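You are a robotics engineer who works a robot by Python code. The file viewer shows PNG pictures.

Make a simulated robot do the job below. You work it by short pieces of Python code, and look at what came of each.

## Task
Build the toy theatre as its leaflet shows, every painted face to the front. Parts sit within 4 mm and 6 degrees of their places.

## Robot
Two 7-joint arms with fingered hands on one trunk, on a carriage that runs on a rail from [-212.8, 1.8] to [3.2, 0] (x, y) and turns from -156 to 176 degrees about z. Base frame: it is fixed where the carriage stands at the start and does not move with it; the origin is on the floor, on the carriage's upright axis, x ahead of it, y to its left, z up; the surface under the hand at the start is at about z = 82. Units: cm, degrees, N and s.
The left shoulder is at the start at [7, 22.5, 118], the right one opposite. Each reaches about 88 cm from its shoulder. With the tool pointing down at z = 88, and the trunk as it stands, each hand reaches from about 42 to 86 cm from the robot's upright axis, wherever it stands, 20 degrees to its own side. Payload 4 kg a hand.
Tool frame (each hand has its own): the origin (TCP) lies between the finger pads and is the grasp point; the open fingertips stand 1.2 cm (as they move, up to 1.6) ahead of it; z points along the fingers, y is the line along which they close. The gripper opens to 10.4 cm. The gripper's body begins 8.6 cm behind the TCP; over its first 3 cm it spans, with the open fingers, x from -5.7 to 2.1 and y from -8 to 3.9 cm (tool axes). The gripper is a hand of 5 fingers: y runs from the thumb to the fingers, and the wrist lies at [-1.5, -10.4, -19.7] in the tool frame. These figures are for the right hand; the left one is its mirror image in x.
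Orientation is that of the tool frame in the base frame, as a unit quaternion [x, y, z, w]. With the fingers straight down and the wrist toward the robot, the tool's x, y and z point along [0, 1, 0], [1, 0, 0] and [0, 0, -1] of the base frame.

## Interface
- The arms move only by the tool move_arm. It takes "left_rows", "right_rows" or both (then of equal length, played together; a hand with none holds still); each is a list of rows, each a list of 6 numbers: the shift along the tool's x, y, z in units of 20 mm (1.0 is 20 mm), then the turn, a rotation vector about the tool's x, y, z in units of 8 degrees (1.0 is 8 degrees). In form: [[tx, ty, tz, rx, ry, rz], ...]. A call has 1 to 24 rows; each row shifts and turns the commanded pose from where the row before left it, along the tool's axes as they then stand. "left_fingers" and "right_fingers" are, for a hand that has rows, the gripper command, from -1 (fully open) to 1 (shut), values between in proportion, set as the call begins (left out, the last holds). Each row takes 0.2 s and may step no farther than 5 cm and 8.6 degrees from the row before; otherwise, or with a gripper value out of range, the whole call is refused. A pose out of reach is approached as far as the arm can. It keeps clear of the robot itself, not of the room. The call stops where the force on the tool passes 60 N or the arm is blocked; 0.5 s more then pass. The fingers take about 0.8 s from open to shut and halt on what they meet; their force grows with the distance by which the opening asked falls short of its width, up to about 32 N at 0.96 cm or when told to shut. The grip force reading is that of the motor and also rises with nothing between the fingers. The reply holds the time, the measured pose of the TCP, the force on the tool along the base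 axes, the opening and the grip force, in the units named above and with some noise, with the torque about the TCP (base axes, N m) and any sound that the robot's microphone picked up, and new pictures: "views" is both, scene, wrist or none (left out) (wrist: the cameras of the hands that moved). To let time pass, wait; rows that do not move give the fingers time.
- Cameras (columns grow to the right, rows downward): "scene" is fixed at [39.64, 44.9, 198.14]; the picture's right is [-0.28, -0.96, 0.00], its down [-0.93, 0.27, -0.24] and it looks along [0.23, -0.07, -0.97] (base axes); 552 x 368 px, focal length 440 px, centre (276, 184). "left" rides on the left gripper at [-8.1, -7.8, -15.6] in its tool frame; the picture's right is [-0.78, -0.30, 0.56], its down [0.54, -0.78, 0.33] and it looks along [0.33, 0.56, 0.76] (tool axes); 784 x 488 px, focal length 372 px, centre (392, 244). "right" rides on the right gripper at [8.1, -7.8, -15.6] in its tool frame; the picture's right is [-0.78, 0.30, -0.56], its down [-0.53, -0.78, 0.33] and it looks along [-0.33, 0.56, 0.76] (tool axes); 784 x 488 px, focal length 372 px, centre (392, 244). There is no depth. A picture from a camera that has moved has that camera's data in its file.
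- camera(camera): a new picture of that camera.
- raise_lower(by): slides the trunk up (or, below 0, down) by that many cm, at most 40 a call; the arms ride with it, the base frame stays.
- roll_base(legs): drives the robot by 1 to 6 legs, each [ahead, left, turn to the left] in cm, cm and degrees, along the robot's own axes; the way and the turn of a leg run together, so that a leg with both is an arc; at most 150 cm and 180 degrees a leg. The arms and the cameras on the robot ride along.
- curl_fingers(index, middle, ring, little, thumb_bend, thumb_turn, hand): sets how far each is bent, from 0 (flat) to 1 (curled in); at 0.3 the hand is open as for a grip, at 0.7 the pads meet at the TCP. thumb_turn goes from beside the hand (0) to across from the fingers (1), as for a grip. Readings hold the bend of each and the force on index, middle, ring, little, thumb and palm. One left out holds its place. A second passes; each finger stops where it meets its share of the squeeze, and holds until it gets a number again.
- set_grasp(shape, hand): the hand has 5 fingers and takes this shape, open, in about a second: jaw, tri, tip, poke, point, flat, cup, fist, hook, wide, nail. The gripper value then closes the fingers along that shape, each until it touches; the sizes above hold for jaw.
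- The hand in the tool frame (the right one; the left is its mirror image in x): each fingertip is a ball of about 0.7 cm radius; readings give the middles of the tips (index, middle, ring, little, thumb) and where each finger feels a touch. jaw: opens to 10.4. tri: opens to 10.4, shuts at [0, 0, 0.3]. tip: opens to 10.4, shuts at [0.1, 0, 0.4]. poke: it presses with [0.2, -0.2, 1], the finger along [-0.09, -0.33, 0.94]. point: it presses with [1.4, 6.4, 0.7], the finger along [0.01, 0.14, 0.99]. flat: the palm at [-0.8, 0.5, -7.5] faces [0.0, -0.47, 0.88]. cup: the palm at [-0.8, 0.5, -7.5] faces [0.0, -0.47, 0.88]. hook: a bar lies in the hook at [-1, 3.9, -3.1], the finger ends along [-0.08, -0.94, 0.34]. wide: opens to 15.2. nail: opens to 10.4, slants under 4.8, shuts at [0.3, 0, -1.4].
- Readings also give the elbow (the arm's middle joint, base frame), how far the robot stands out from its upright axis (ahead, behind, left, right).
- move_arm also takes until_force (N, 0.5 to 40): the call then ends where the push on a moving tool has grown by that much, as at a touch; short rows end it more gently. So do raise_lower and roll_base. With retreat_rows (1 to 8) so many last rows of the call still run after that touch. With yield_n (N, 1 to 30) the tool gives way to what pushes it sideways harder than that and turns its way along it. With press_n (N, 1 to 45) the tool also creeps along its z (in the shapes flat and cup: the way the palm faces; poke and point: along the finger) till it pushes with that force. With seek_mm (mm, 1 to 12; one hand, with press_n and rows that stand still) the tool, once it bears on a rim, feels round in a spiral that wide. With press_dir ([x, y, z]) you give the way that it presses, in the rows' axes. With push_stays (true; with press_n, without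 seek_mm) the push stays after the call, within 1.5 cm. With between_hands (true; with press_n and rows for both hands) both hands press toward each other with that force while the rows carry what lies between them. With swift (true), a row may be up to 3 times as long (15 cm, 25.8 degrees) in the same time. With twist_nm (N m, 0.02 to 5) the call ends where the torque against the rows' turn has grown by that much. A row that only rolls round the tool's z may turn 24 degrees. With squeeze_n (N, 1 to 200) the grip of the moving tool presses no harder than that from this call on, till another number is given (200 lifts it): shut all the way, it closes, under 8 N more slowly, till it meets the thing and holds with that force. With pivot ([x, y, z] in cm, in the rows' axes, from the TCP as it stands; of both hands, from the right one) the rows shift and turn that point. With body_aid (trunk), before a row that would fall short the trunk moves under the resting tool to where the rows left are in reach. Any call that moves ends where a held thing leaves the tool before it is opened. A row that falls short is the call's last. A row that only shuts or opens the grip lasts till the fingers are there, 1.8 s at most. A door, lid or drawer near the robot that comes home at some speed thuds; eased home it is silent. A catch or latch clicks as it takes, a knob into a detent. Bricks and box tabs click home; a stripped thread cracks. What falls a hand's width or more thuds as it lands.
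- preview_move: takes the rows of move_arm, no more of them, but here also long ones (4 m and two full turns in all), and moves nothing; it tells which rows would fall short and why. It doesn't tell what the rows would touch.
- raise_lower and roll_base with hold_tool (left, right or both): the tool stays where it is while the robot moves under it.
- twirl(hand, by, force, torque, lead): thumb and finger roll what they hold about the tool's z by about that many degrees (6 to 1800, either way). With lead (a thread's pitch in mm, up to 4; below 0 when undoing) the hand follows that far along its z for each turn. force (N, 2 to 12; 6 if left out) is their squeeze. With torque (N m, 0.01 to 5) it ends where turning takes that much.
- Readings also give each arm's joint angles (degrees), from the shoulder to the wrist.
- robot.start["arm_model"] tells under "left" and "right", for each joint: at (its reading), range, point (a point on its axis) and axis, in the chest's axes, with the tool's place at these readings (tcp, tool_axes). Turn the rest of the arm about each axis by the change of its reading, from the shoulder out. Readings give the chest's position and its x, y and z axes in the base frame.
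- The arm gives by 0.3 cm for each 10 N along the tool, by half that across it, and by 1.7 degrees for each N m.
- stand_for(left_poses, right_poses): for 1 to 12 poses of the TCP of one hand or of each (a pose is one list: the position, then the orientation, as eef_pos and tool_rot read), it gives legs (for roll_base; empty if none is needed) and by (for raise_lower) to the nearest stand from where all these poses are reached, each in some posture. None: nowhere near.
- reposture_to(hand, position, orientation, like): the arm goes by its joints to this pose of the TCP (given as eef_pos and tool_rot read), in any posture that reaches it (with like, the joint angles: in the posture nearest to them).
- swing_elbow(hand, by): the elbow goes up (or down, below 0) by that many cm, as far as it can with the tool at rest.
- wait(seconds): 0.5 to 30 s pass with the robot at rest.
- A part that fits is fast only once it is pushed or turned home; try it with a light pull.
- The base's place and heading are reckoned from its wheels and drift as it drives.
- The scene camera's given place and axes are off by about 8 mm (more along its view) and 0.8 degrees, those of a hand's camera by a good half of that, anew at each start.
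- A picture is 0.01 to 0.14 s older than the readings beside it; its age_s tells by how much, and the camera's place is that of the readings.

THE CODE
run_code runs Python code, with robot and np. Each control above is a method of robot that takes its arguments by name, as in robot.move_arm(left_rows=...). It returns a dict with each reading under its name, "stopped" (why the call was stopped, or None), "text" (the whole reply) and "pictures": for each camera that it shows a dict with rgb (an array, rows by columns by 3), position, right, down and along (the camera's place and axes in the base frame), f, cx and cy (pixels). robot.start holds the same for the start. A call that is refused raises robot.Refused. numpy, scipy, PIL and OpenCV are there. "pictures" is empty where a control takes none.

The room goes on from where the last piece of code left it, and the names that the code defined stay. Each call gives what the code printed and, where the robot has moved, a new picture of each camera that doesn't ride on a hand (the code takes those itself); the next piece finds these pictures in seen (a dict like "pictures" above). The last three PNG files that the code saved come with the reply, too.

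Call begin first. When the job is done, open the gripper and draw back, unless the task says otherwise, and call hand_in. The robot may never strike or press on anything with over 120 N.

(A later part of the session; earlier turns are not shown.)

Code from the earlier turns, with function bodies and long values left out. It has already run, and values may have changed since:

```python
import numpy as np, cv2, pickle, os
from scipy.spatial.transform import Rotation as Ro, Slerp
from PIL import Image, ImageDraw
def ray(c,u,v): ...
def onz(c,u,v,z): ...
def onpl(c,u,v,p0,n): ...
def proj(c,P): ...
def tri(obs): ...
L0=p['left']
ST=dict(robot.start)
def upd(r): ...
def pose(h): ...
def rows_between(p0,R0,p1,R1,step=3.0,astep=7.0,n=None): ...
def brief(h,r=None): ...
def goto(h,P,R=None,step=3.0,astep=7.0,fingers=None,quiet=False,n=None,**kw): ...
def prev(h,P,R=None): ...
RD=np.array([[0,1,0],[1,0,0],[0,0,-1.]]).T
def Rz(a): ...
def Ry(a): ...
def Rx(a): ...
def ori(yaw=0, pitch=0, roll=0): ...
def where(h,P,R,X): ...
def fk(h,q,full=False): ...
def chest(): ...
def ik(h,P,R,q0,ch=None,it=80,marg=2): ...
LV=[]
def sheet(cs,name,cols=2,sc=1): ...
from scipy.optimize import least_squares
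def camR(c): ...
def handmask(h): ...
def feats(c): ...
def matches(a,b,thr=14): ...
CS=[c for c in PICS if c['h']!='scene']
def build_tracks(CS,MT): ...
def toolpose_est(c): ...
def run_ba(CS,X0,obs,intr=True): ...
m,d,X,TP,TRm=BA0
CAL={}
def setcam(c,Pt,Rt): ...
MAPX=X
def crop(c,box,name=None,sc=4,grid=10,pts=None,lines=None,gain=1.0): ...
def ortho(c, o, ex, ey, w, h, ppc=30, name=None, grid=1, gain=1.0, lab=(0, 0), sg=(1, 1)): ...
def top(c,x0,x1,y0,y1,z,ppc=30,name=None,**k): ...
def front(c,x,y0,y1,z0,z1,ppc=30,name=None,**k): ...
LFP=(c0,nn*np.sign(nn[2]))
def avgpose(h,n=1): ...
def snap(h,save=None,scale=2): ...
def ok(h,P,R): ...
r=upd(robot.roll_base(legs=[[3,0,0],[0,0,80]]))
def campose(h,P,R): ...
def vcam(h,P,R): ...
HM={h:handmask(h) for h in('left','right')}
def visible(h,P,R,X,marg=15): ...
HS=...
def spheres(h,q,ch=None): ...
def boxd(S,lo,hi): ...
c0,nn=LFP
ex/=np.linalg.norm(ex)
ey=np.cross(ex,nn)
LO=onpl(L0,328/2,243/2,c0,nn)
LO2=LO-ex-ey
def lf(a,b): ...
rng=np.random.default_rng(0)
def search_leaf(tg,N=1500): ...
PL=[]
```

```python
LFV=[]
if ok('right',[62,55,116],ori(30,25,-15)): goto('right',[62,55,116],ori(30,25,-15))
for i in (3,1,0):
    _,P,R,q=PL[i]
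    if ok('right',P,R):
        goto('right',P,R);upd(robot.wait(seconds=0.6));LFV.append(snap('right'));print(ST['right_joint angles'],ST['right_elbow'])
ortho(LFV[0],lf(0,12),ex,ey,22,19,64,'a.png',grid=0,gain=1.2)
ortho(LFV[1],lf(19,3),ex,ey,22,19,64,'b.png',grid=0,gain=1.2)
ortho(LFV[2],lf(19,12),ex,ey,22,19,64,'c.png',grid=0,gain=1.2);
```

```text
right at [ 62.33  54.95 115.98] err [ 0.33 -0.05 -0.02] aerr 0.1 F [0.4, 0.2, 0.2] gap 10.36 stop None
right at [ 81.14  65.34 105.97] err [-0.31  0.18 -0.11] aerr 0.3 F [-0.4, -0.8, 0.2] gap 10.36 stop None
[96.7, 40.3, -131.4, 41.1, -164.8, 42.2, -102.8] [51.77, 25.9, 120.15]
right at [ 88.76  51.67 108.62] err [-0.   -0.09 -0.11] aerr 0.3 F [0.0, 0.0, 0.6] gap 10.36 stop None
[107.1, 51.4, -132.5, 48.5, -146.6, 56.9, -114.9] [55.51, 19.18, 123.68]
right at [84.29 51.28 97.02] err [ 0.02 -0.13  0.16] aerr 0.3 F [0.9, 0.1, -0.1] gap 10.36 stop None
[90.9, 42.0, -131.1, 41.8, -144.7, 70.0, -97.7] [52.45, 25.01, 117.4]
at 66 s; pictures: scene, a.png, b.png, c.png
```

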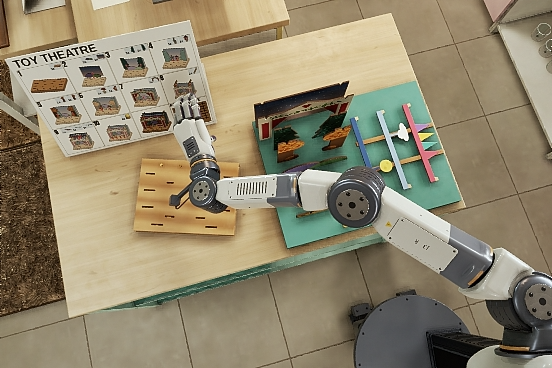

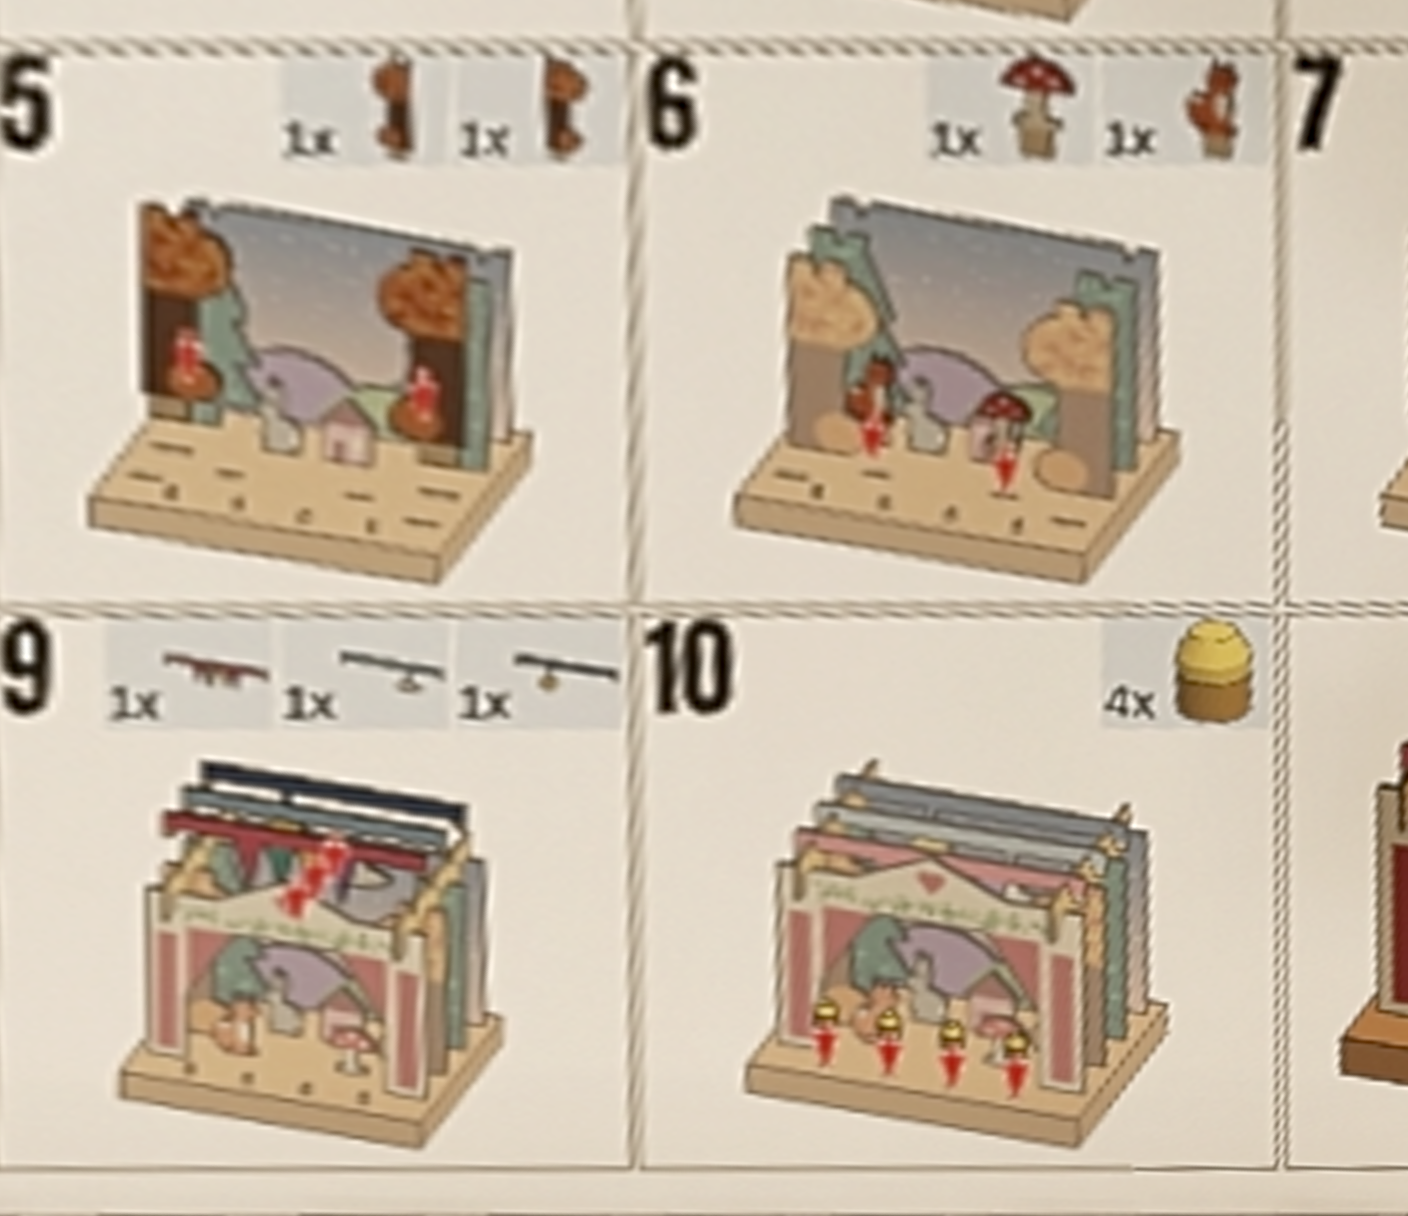

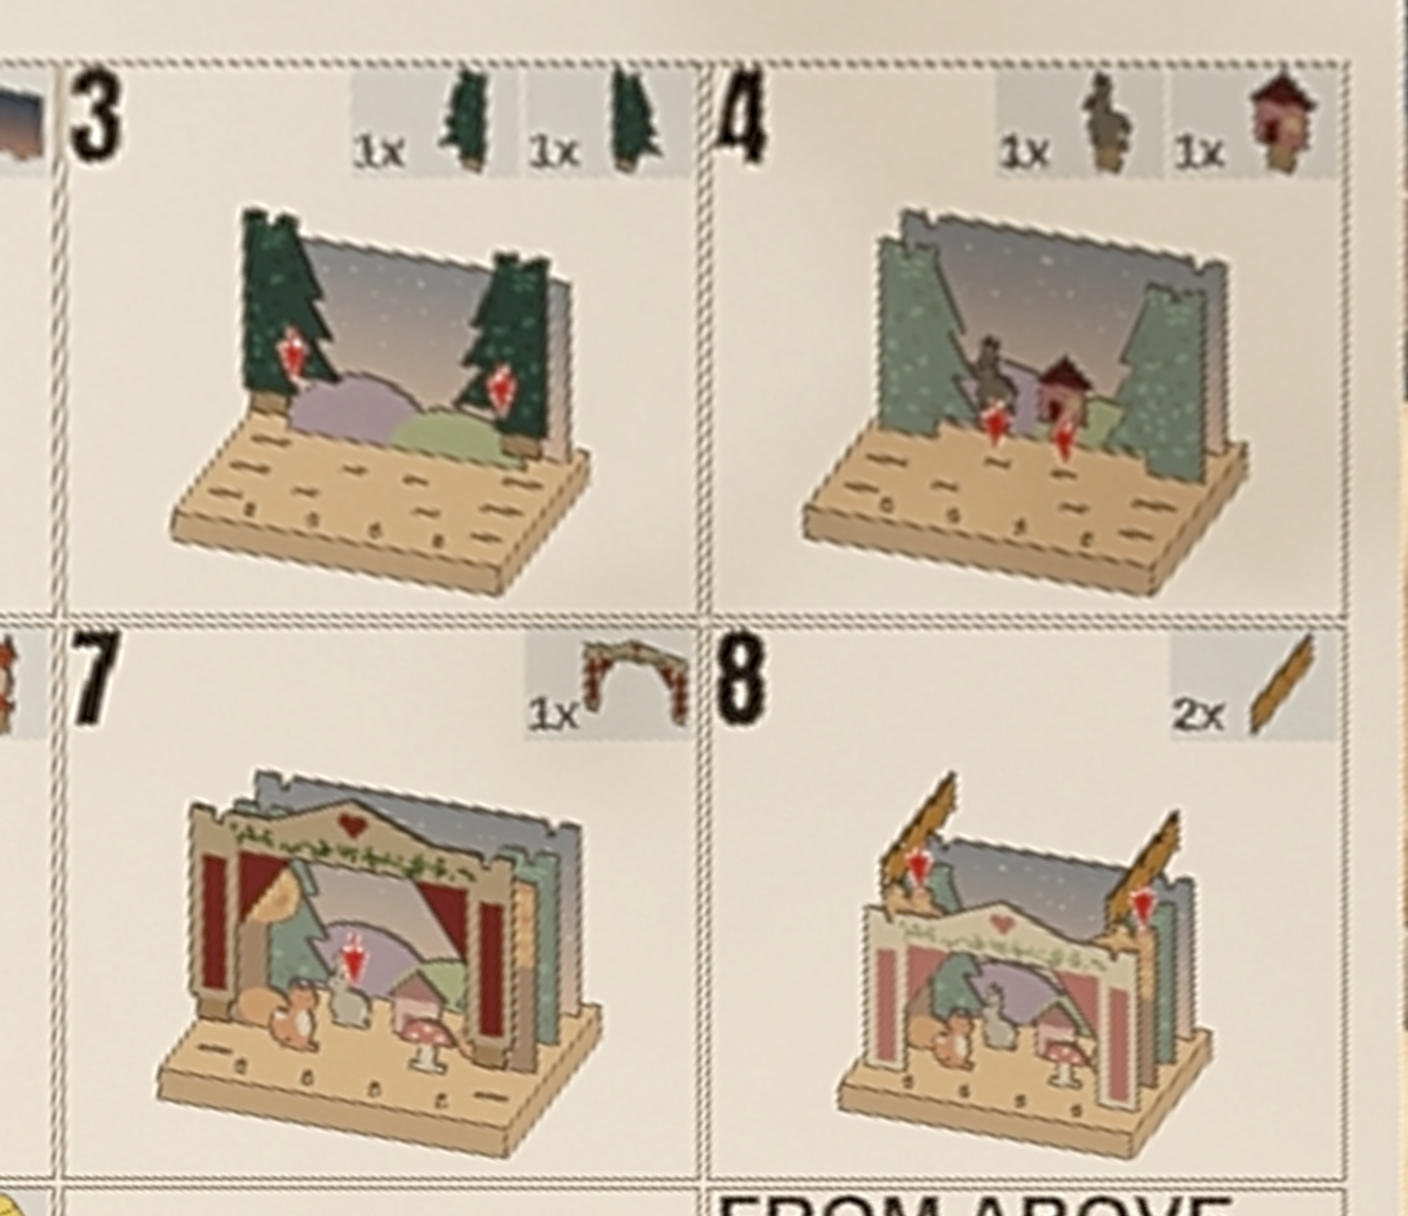

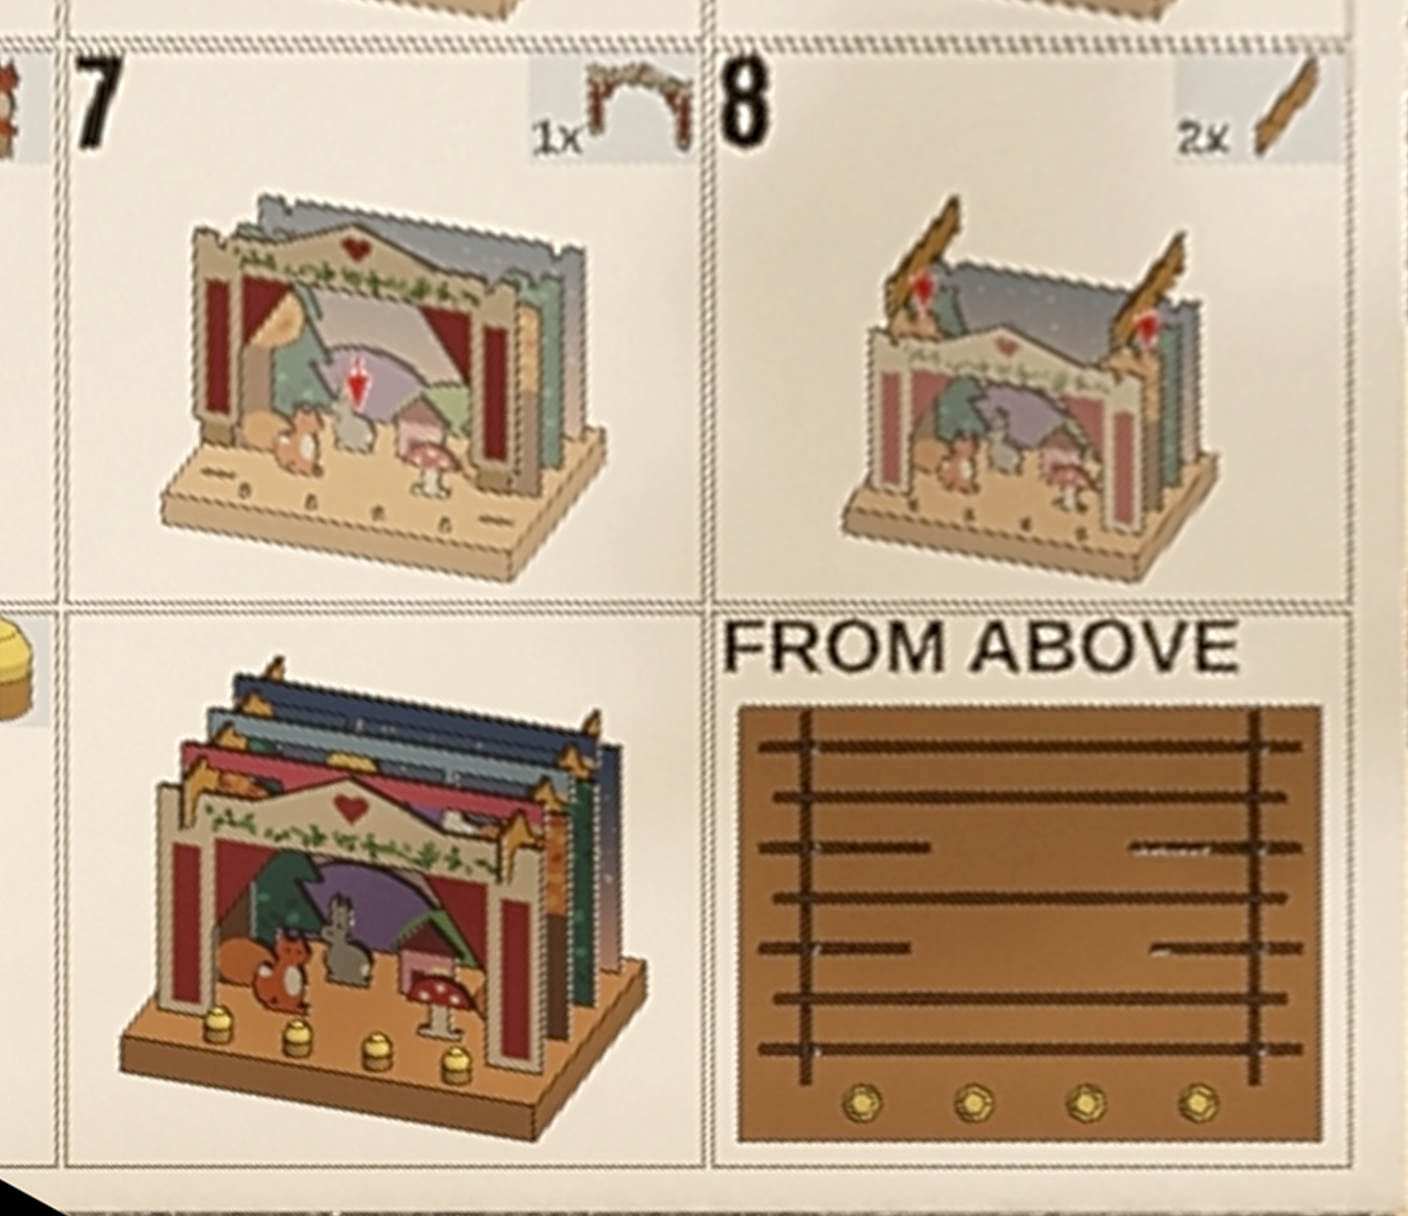

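```python
FV=[]
for P,R in [([80,62,108],ori(20,25,-15)),([78,52,104],ori(20,0,-10)),([72,50,100],ori(30,0,0)),([66,46,102],ori(20,-5,10)),([66,54,102],ori(0,5,-10))]:
    q,e=ik('right',P,R,ST['right_joint angles']);S=spheres('right',q)
    print(e,boxd(S,[68,8,80],[87,40,103]))
    if boxd(S,[68,8,80],[87,40,103])>2 and ok('right',P,R):
        goto('right',P,R);upd(robot.wait(seconds=0.6));FV.append(snap('right'))
ortho(FV[0],lf(0,0),ex,ey,22,14,64,'a.png',grid=0,gain=1.2)
sheet(FV,'b.png',2,1)
```

```text
0.015499681255689512 16.589134716623636
right at [ 79.88  62.16 107.76] err [-0.12  0.16 -0.24] aerr 0.4 F [-0.3, 0.3, -0.2] gap 10.36 stop None
0.005372842739530893 8.94916877013491
right at [ 77.99  51.94 104.15] err [-0.01 -0.06  0.15] aerr 0.2 F [0.2, 0.1, 0.4] gap 10.36 stop None
0.00024714923088167435 6.097605557213488
right at [ 71.92  49.95 100.02] err [-0.08 -0.05  0.02] aerr 0.4 F [-0.5, -0.2, -0.1] gap 10.36 stop None
0.0003893066917287675 2.79540406500368
right at [ 66.03  45.97 102.18] err [ 0.03 -0.03  0.18] aerr 0.4 F [-0.5, -0.3, 0.3] gap 10.36 stop None
0.007562203038909199 9.393682599807802
right at [ 65.8   54.13 101.89] err [-0.2   0.13 -0.11] aerr 0.7 F [0.1, -0.1, 0.8] gap 10.36 stop None
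at 76 s; pictures: scene, a.png, b.png
```

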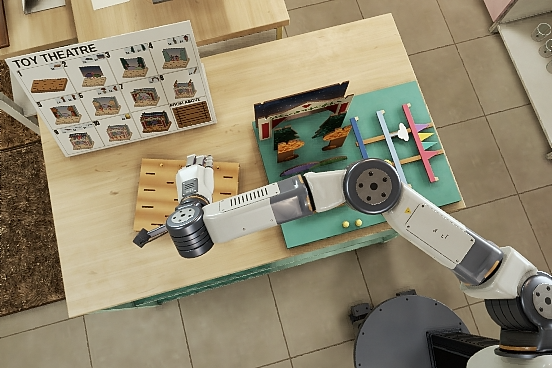

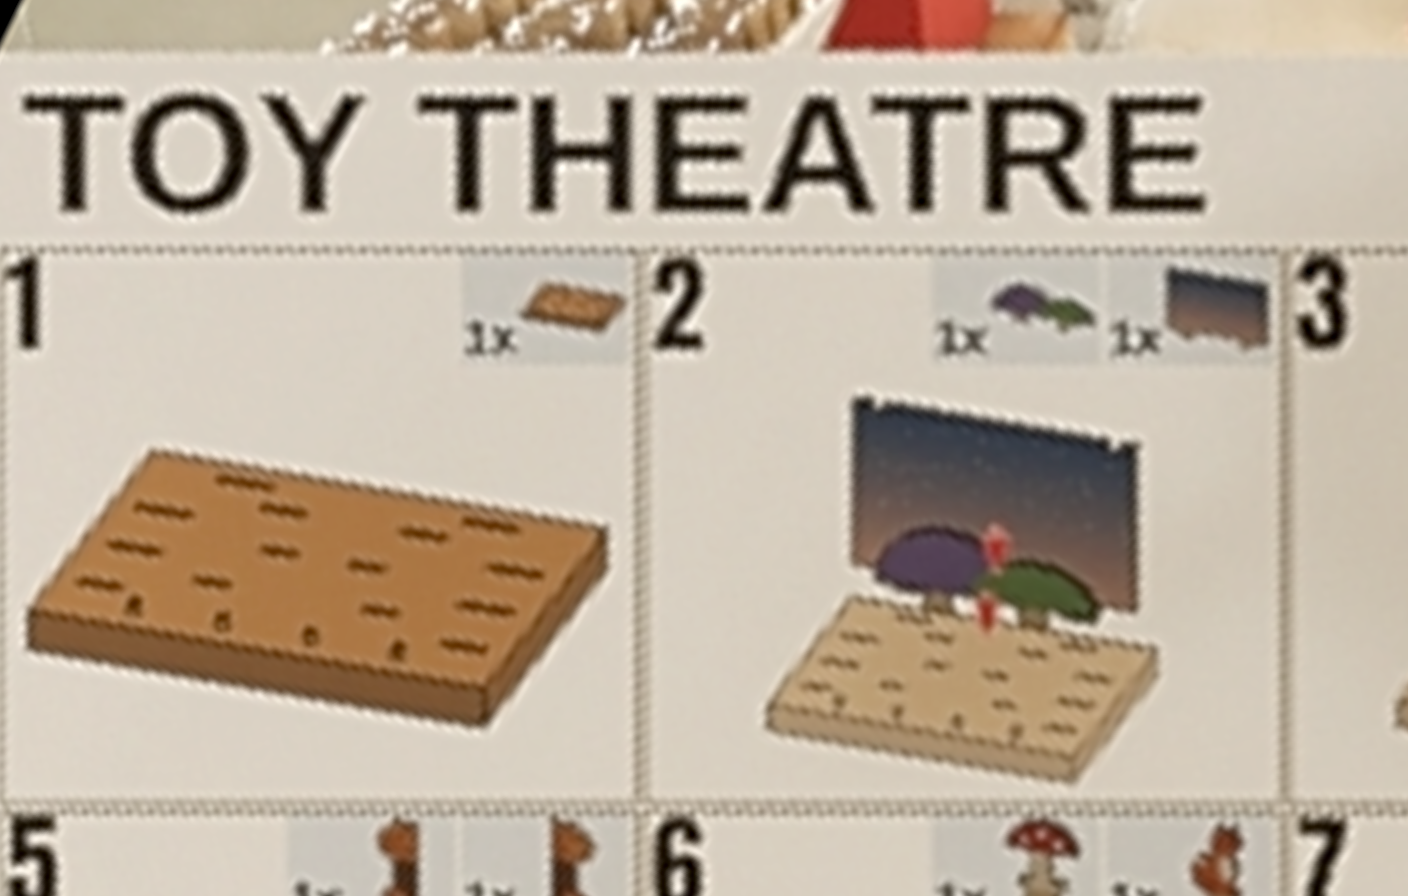

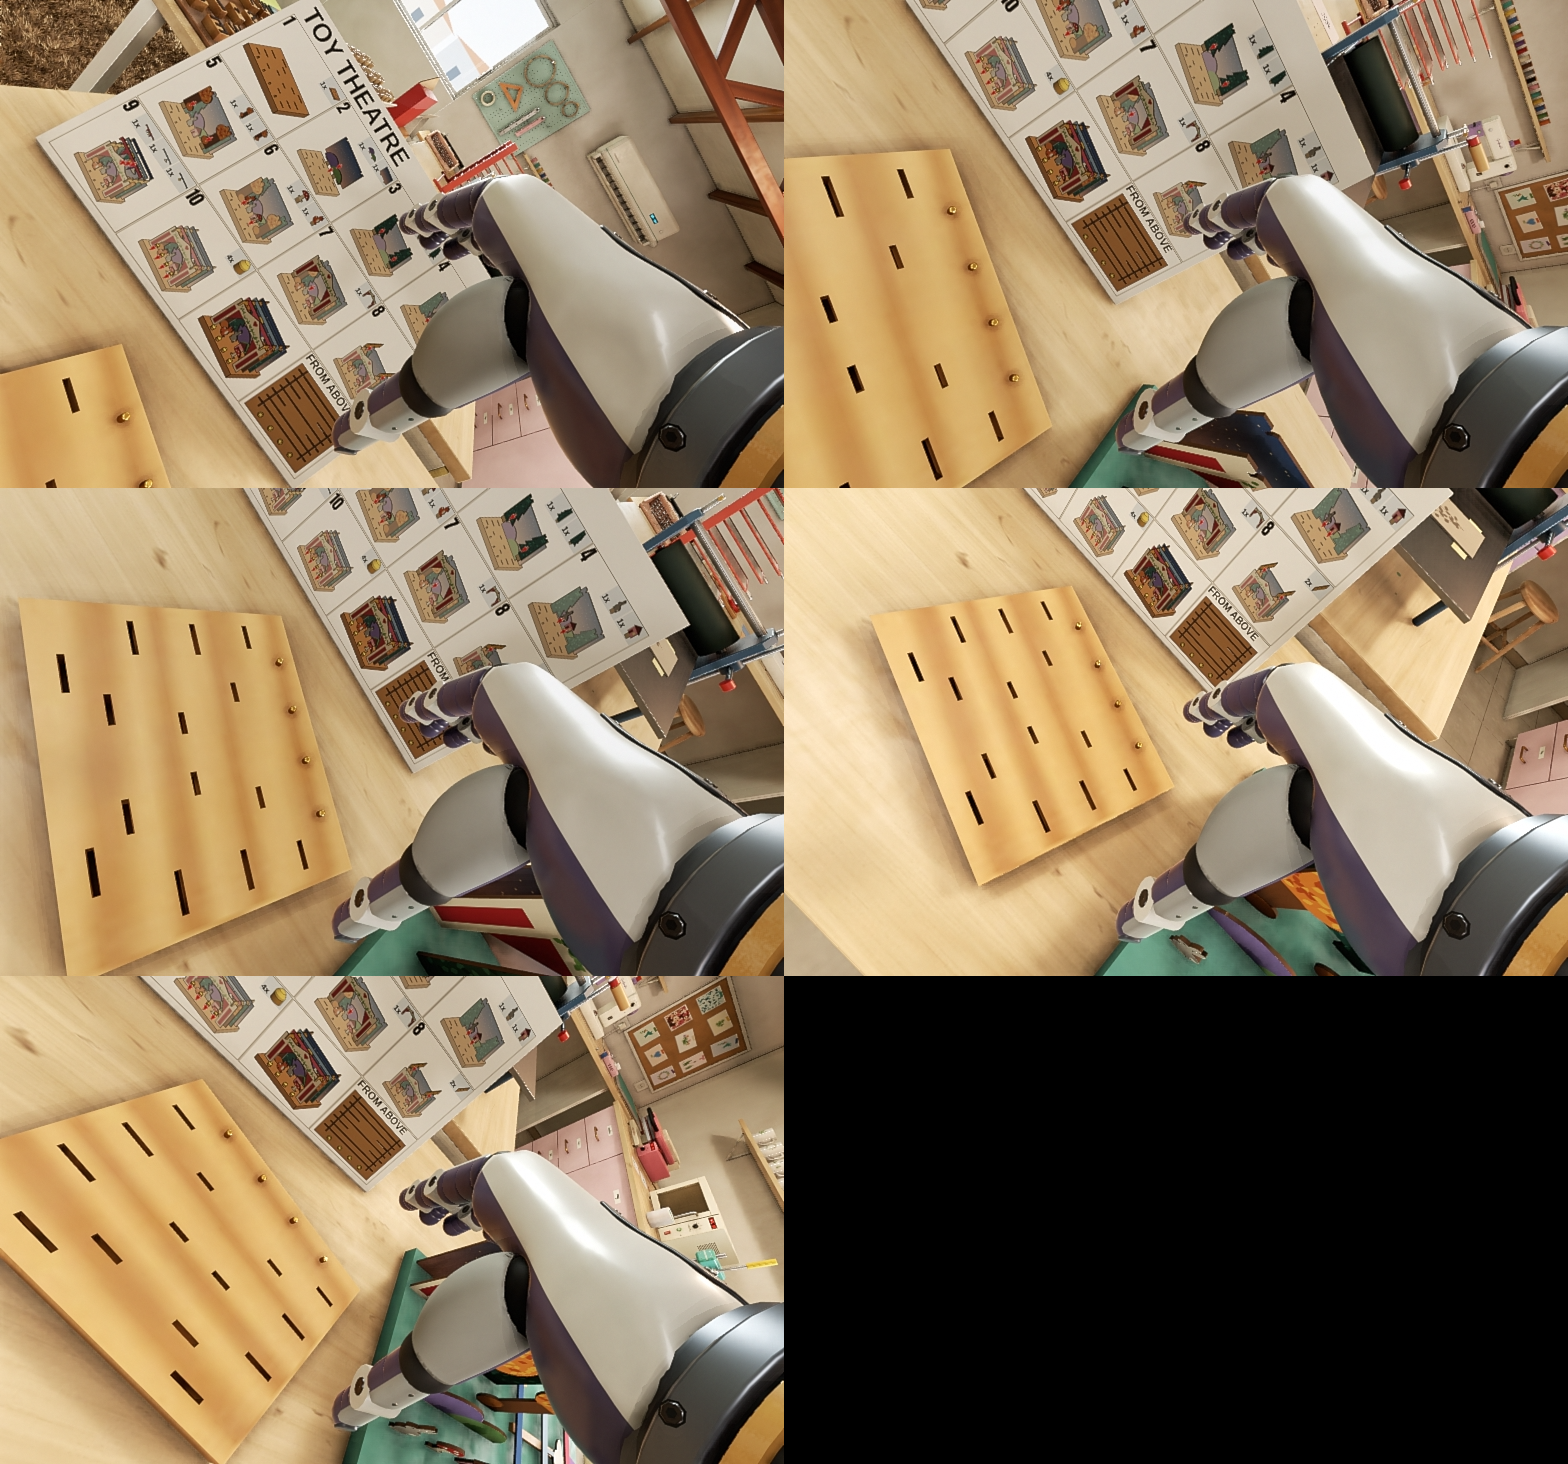

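```python
def mapmatch(c,excl=None,thr=15):
    k,dsc=feats(c);out={}
    for a in CS:
        idx=np.array(list(a['mp']));
        if len(idx)<10:continue
        m=cv2.BFMatcher().knnMatch(dsc,a['de'][idx],k=2)
        for x,y in m:
            if x.distance<0.75*y.distance: out[x.queryIdx]=a['mp'][idx[x.trainIdx]]
    qi=np.array(list(out));X=MAPX[[out[i] for i in qi]];uv=k[qi]
    e=np.linalg.norm(proj(c,X)-uv,axis=1);g=(e<thr)&((X-c['position'])@c['along']>5)
    if excl is not None: g&=~excl(X)
    return X[g],uv[g]
def drift(cs,excl=None):
    M=[(c,*mapmatch(c,excl)) for c in cs];b=np.r_[ST['robot x, y, heading'][:2],100]
    def res(x):
        R=Ro.from_rotvec(np.radians(x[3:])).as_matrix()
        return np.concatenate([(proj(c,(X-b)@R.T+b+x[:3])-uv).ravel() for c,X,uv in M if len(X)])
    s=least_squares(res,np.zeros(6),loss='cauchy',f_scale=0.7)
    print([len(m[1]) for m in M],'map->now shift,rot',s.x,'med',np.median(np.abs(s.fun)));return s.x
drift(FV+LFV);drift(FV[:3]);drift(FV[3:])
ims=[top(c,55,87,42,78,84.5,22,grid=2) for c in (FV[2],FV[3],FV[4],LV[1])]
sheet(ims,'a.png',2)
```

```text
[180, 179, 137, 172, 208, 127, 124, 137] map->now shift,rot [ 0.04 -0.01  0.06 -0.1   0.    0.03] med 0.736488994897968
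[180, 179, 137] map->now shift,rot [ 0.04 -0.07  0.08  0.02  0.02  0.05] med 0.6670478487179992
[172, 208] map->now shift,rot [ 0.05  0.07 -0.2  -0.03 -0.07 -0.05] med 0.5439587410016031
at 76 s; pictures: a.png
```

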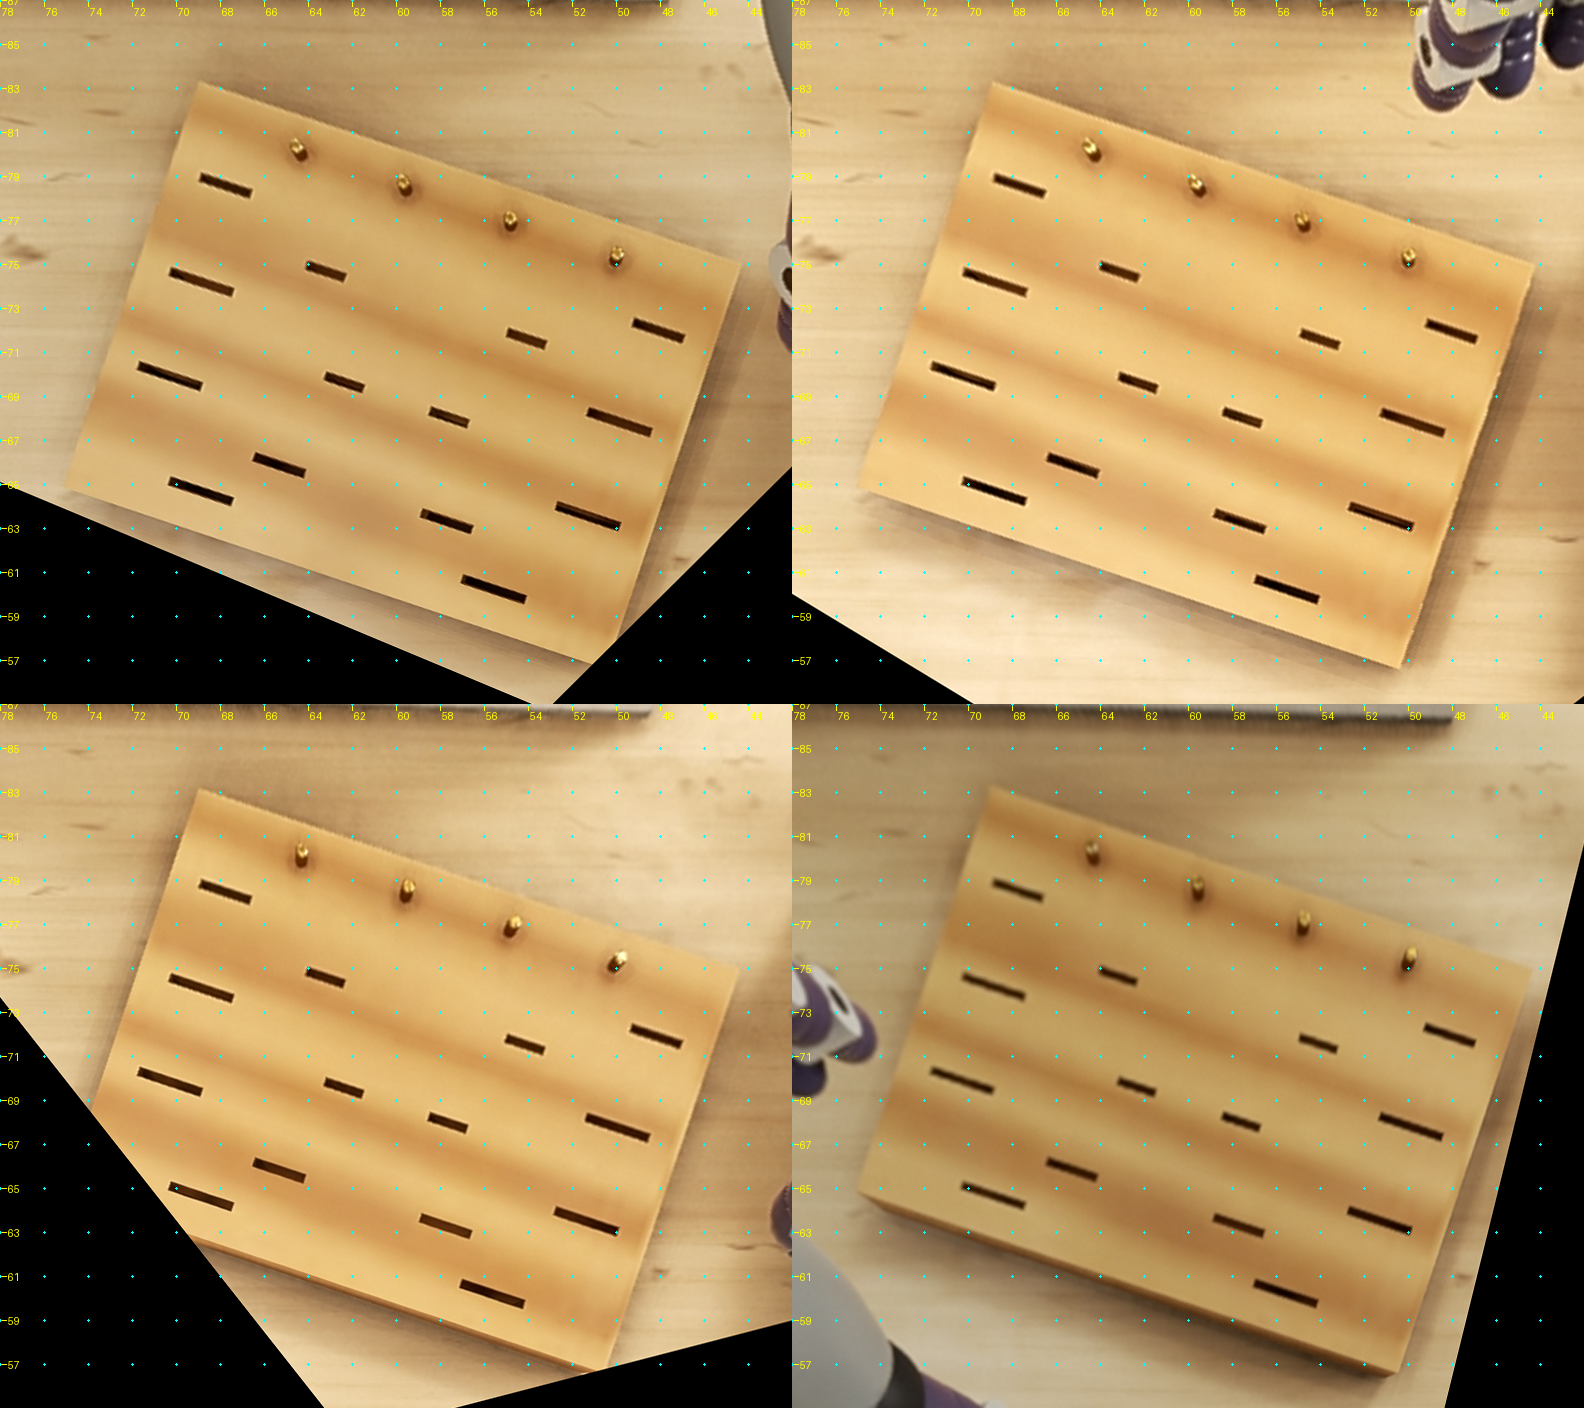

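```python
def blobs(c,x0,x1,y0,y1,z,ppc=40):
    im=top(c,x0,x1,y0,y1,z,ppc,grid=0).astype(float);g=im[...,0]
    bg=cv2.medianBlur(g.astype(np.uint8),61).astype(float)
    m=((g<bg*0.58)&(bg>120)).astype(np.uint8)
    n,lab,st,ce=cv2.connectedComponentsWithStats(m);out=[]
    for i in range(1,n):
        if 0.4<st[i,4]/ppc**2<2.2:
            yy,xx=np.nonzero(lab==i);Q=np.c_[x1-(yy+.5)/ppc,y1-(xx+.5)/ppc]
            w,V=np.linalg.eigh(np.cov(Q.T))
            L,W=np.sqrt(12*w[::-1])
            if L>1.4 and W<0.7: out.append([*Q.mean(0),L,W,(np.degrees(np.arctan2(V[1,1],V[0,1]))%180)])
    return np.array(out)
views=FV[1:]+LV[:5]
B=[blobs(c,55,87,42,78,84.5) for c in views]
ref=B[views.index(FV[3]) if False else 2];print(len(ref))
SL=[]
for s in ref:
    o=[];dims=[]
    for c,b in zip(views,B):
        if len(b)==0: continue
        j=np.argmin(np.linalg.norm(b[:,:2]-s[:2],axis=1))
        if np.linalg.norm(b[j,:2]-s[:2])<0.3 and abs(b[j,2]-s[2])<0.25: o.append((c,*proj(c,[*b[j,:2],84.5])[0]));dims.append(b[j,2:])
    P,e=tri(o);SL.append([*P,*np.median(dims,0)]);print(np.array(SL[-1]),len(o),max(e))
SL=np.array(SL)
```

```text
15
[80.67 49.33 87.89  1.78  0.41 15.19] 1 0.0
[78.54 67.75 84.45  2.35  0.34 71.48] 8 2.0
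[74.62 63.2  84.47  1.78  0.35 71.46] 8 1.9
[74.13 68.85 84.5   2.95  0.35 71.55] 8 2.4
[71.96 48.09 84.42  2.4   0.37 71.51] 7 1.2
[71.58 54.08 84.44  1.79  0.37 71.47] 9 1.5
[69.89 70.27 84.44  2.94  0.34 71.43] 7 0.7
[69.58 62.35 84.48  1.79  0.35 71.49] 9 2.3
[68.   57.61 84.47  1.8   0.37 71.51] 9 2.0
[67.79 49.87 84.45  3.    0.38 71.5 ] 8 1.5
[65.84 65.3  84.47  2.37  0.35 71.42] 8 0.6
[64.67 68.86 84.41  2.95  0.35 71.5 ] 8 0.7
[63.52 51.27 84.43  3.01  0.39 71.48] 7 0.7
[63.29 57.7  84.47  2.39  0.36 71.45] 8 0.6
[60.21 55.56 84.44  2.99  0.38 71.51] 7 0.6
at 76 s; pictures: none, as the robot has not moved
```

```python
SL=SL[1:]
a=np.radians(71.49);U=np.array([np.cos(a),np.sin(a),0]);V=np.array([-np.sin(a),np.cos(a),0])
org=(SL[0,:3]+SL[3,:3]+SL[10,:3]+SL[13,:3])/4;org[2]=84.45;print(org)
for s in SL: print(np.array([(s[:3]-org)@U,(s[:3]-org)@V,s[3]]))
ims=[ortho(c,org-14*U+11*V,U,-V,28,23,28,lab=(-14,11),sg=(1,-1)) for c in (FV[1],FV[2],FV[3],FV[4])]
sheet(ims,'a.png',2)
RK=[c for c in CS if c['h']=='right']
ims=[top(c,48,88,-12,40,84.45,15,grid=2) for c in (RK[1],RK[4],RK[5],RK[3])]
sheet(ims,'b.png',2)
sel=(X[:,0]>48)&(X[:,0]<88)&(X[:,1]>-12)&(X[:,1]<40)&(X[:,2]>80)
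Q=MAPX[sel];im=Image.new('RGB',(1600,1000),'white');dr=ImageDraw.Draw(im)
for x in range(48,88):dr.line([((x-48)*40,0),((x-48)*40,1000)],fill=(220,220,220));dr.text(((x-48)*40,0),str(x),fill='black')
for z in range(81,106):dr.line([(0,(106-z)*40),(1600,(106-z)*40)],fill=(220,220,220));dr.text((0,(106-z)*40),str(z),fill='black')
for q in Q: dr.ellipse([(q[0]-48)*40-2,(106-q[2])*40-2,(q[0]-48)*40+2,(106-q[2])*40+2],fill='red' if q[1]>12 else 'blue')
im.save('c.png')
```

```text
[68.84 60.07 84.45]
[10.37 -6.75  2.35]
[ 4.8  -4.49  1.78]
[10.01 -2.23  2.95]
[-10.37  -6.76   2.4 ]
[-4.81 -4.5   1.79]
[10.01  2.25  2.94]
[2.4  0.02 1.79]
[-2.6   0.02  1.8 ]
[-10.01  -2.24   3.  ]
[4.01 4.51 2.37]
[7.01 6.75 2.95]
[-10.03   2.25   3.01]
[-4.01  4.51  2.39]
[-7.01  6.76  2.99]
at 76 s; pictures: a.png, b.png, c.png
```

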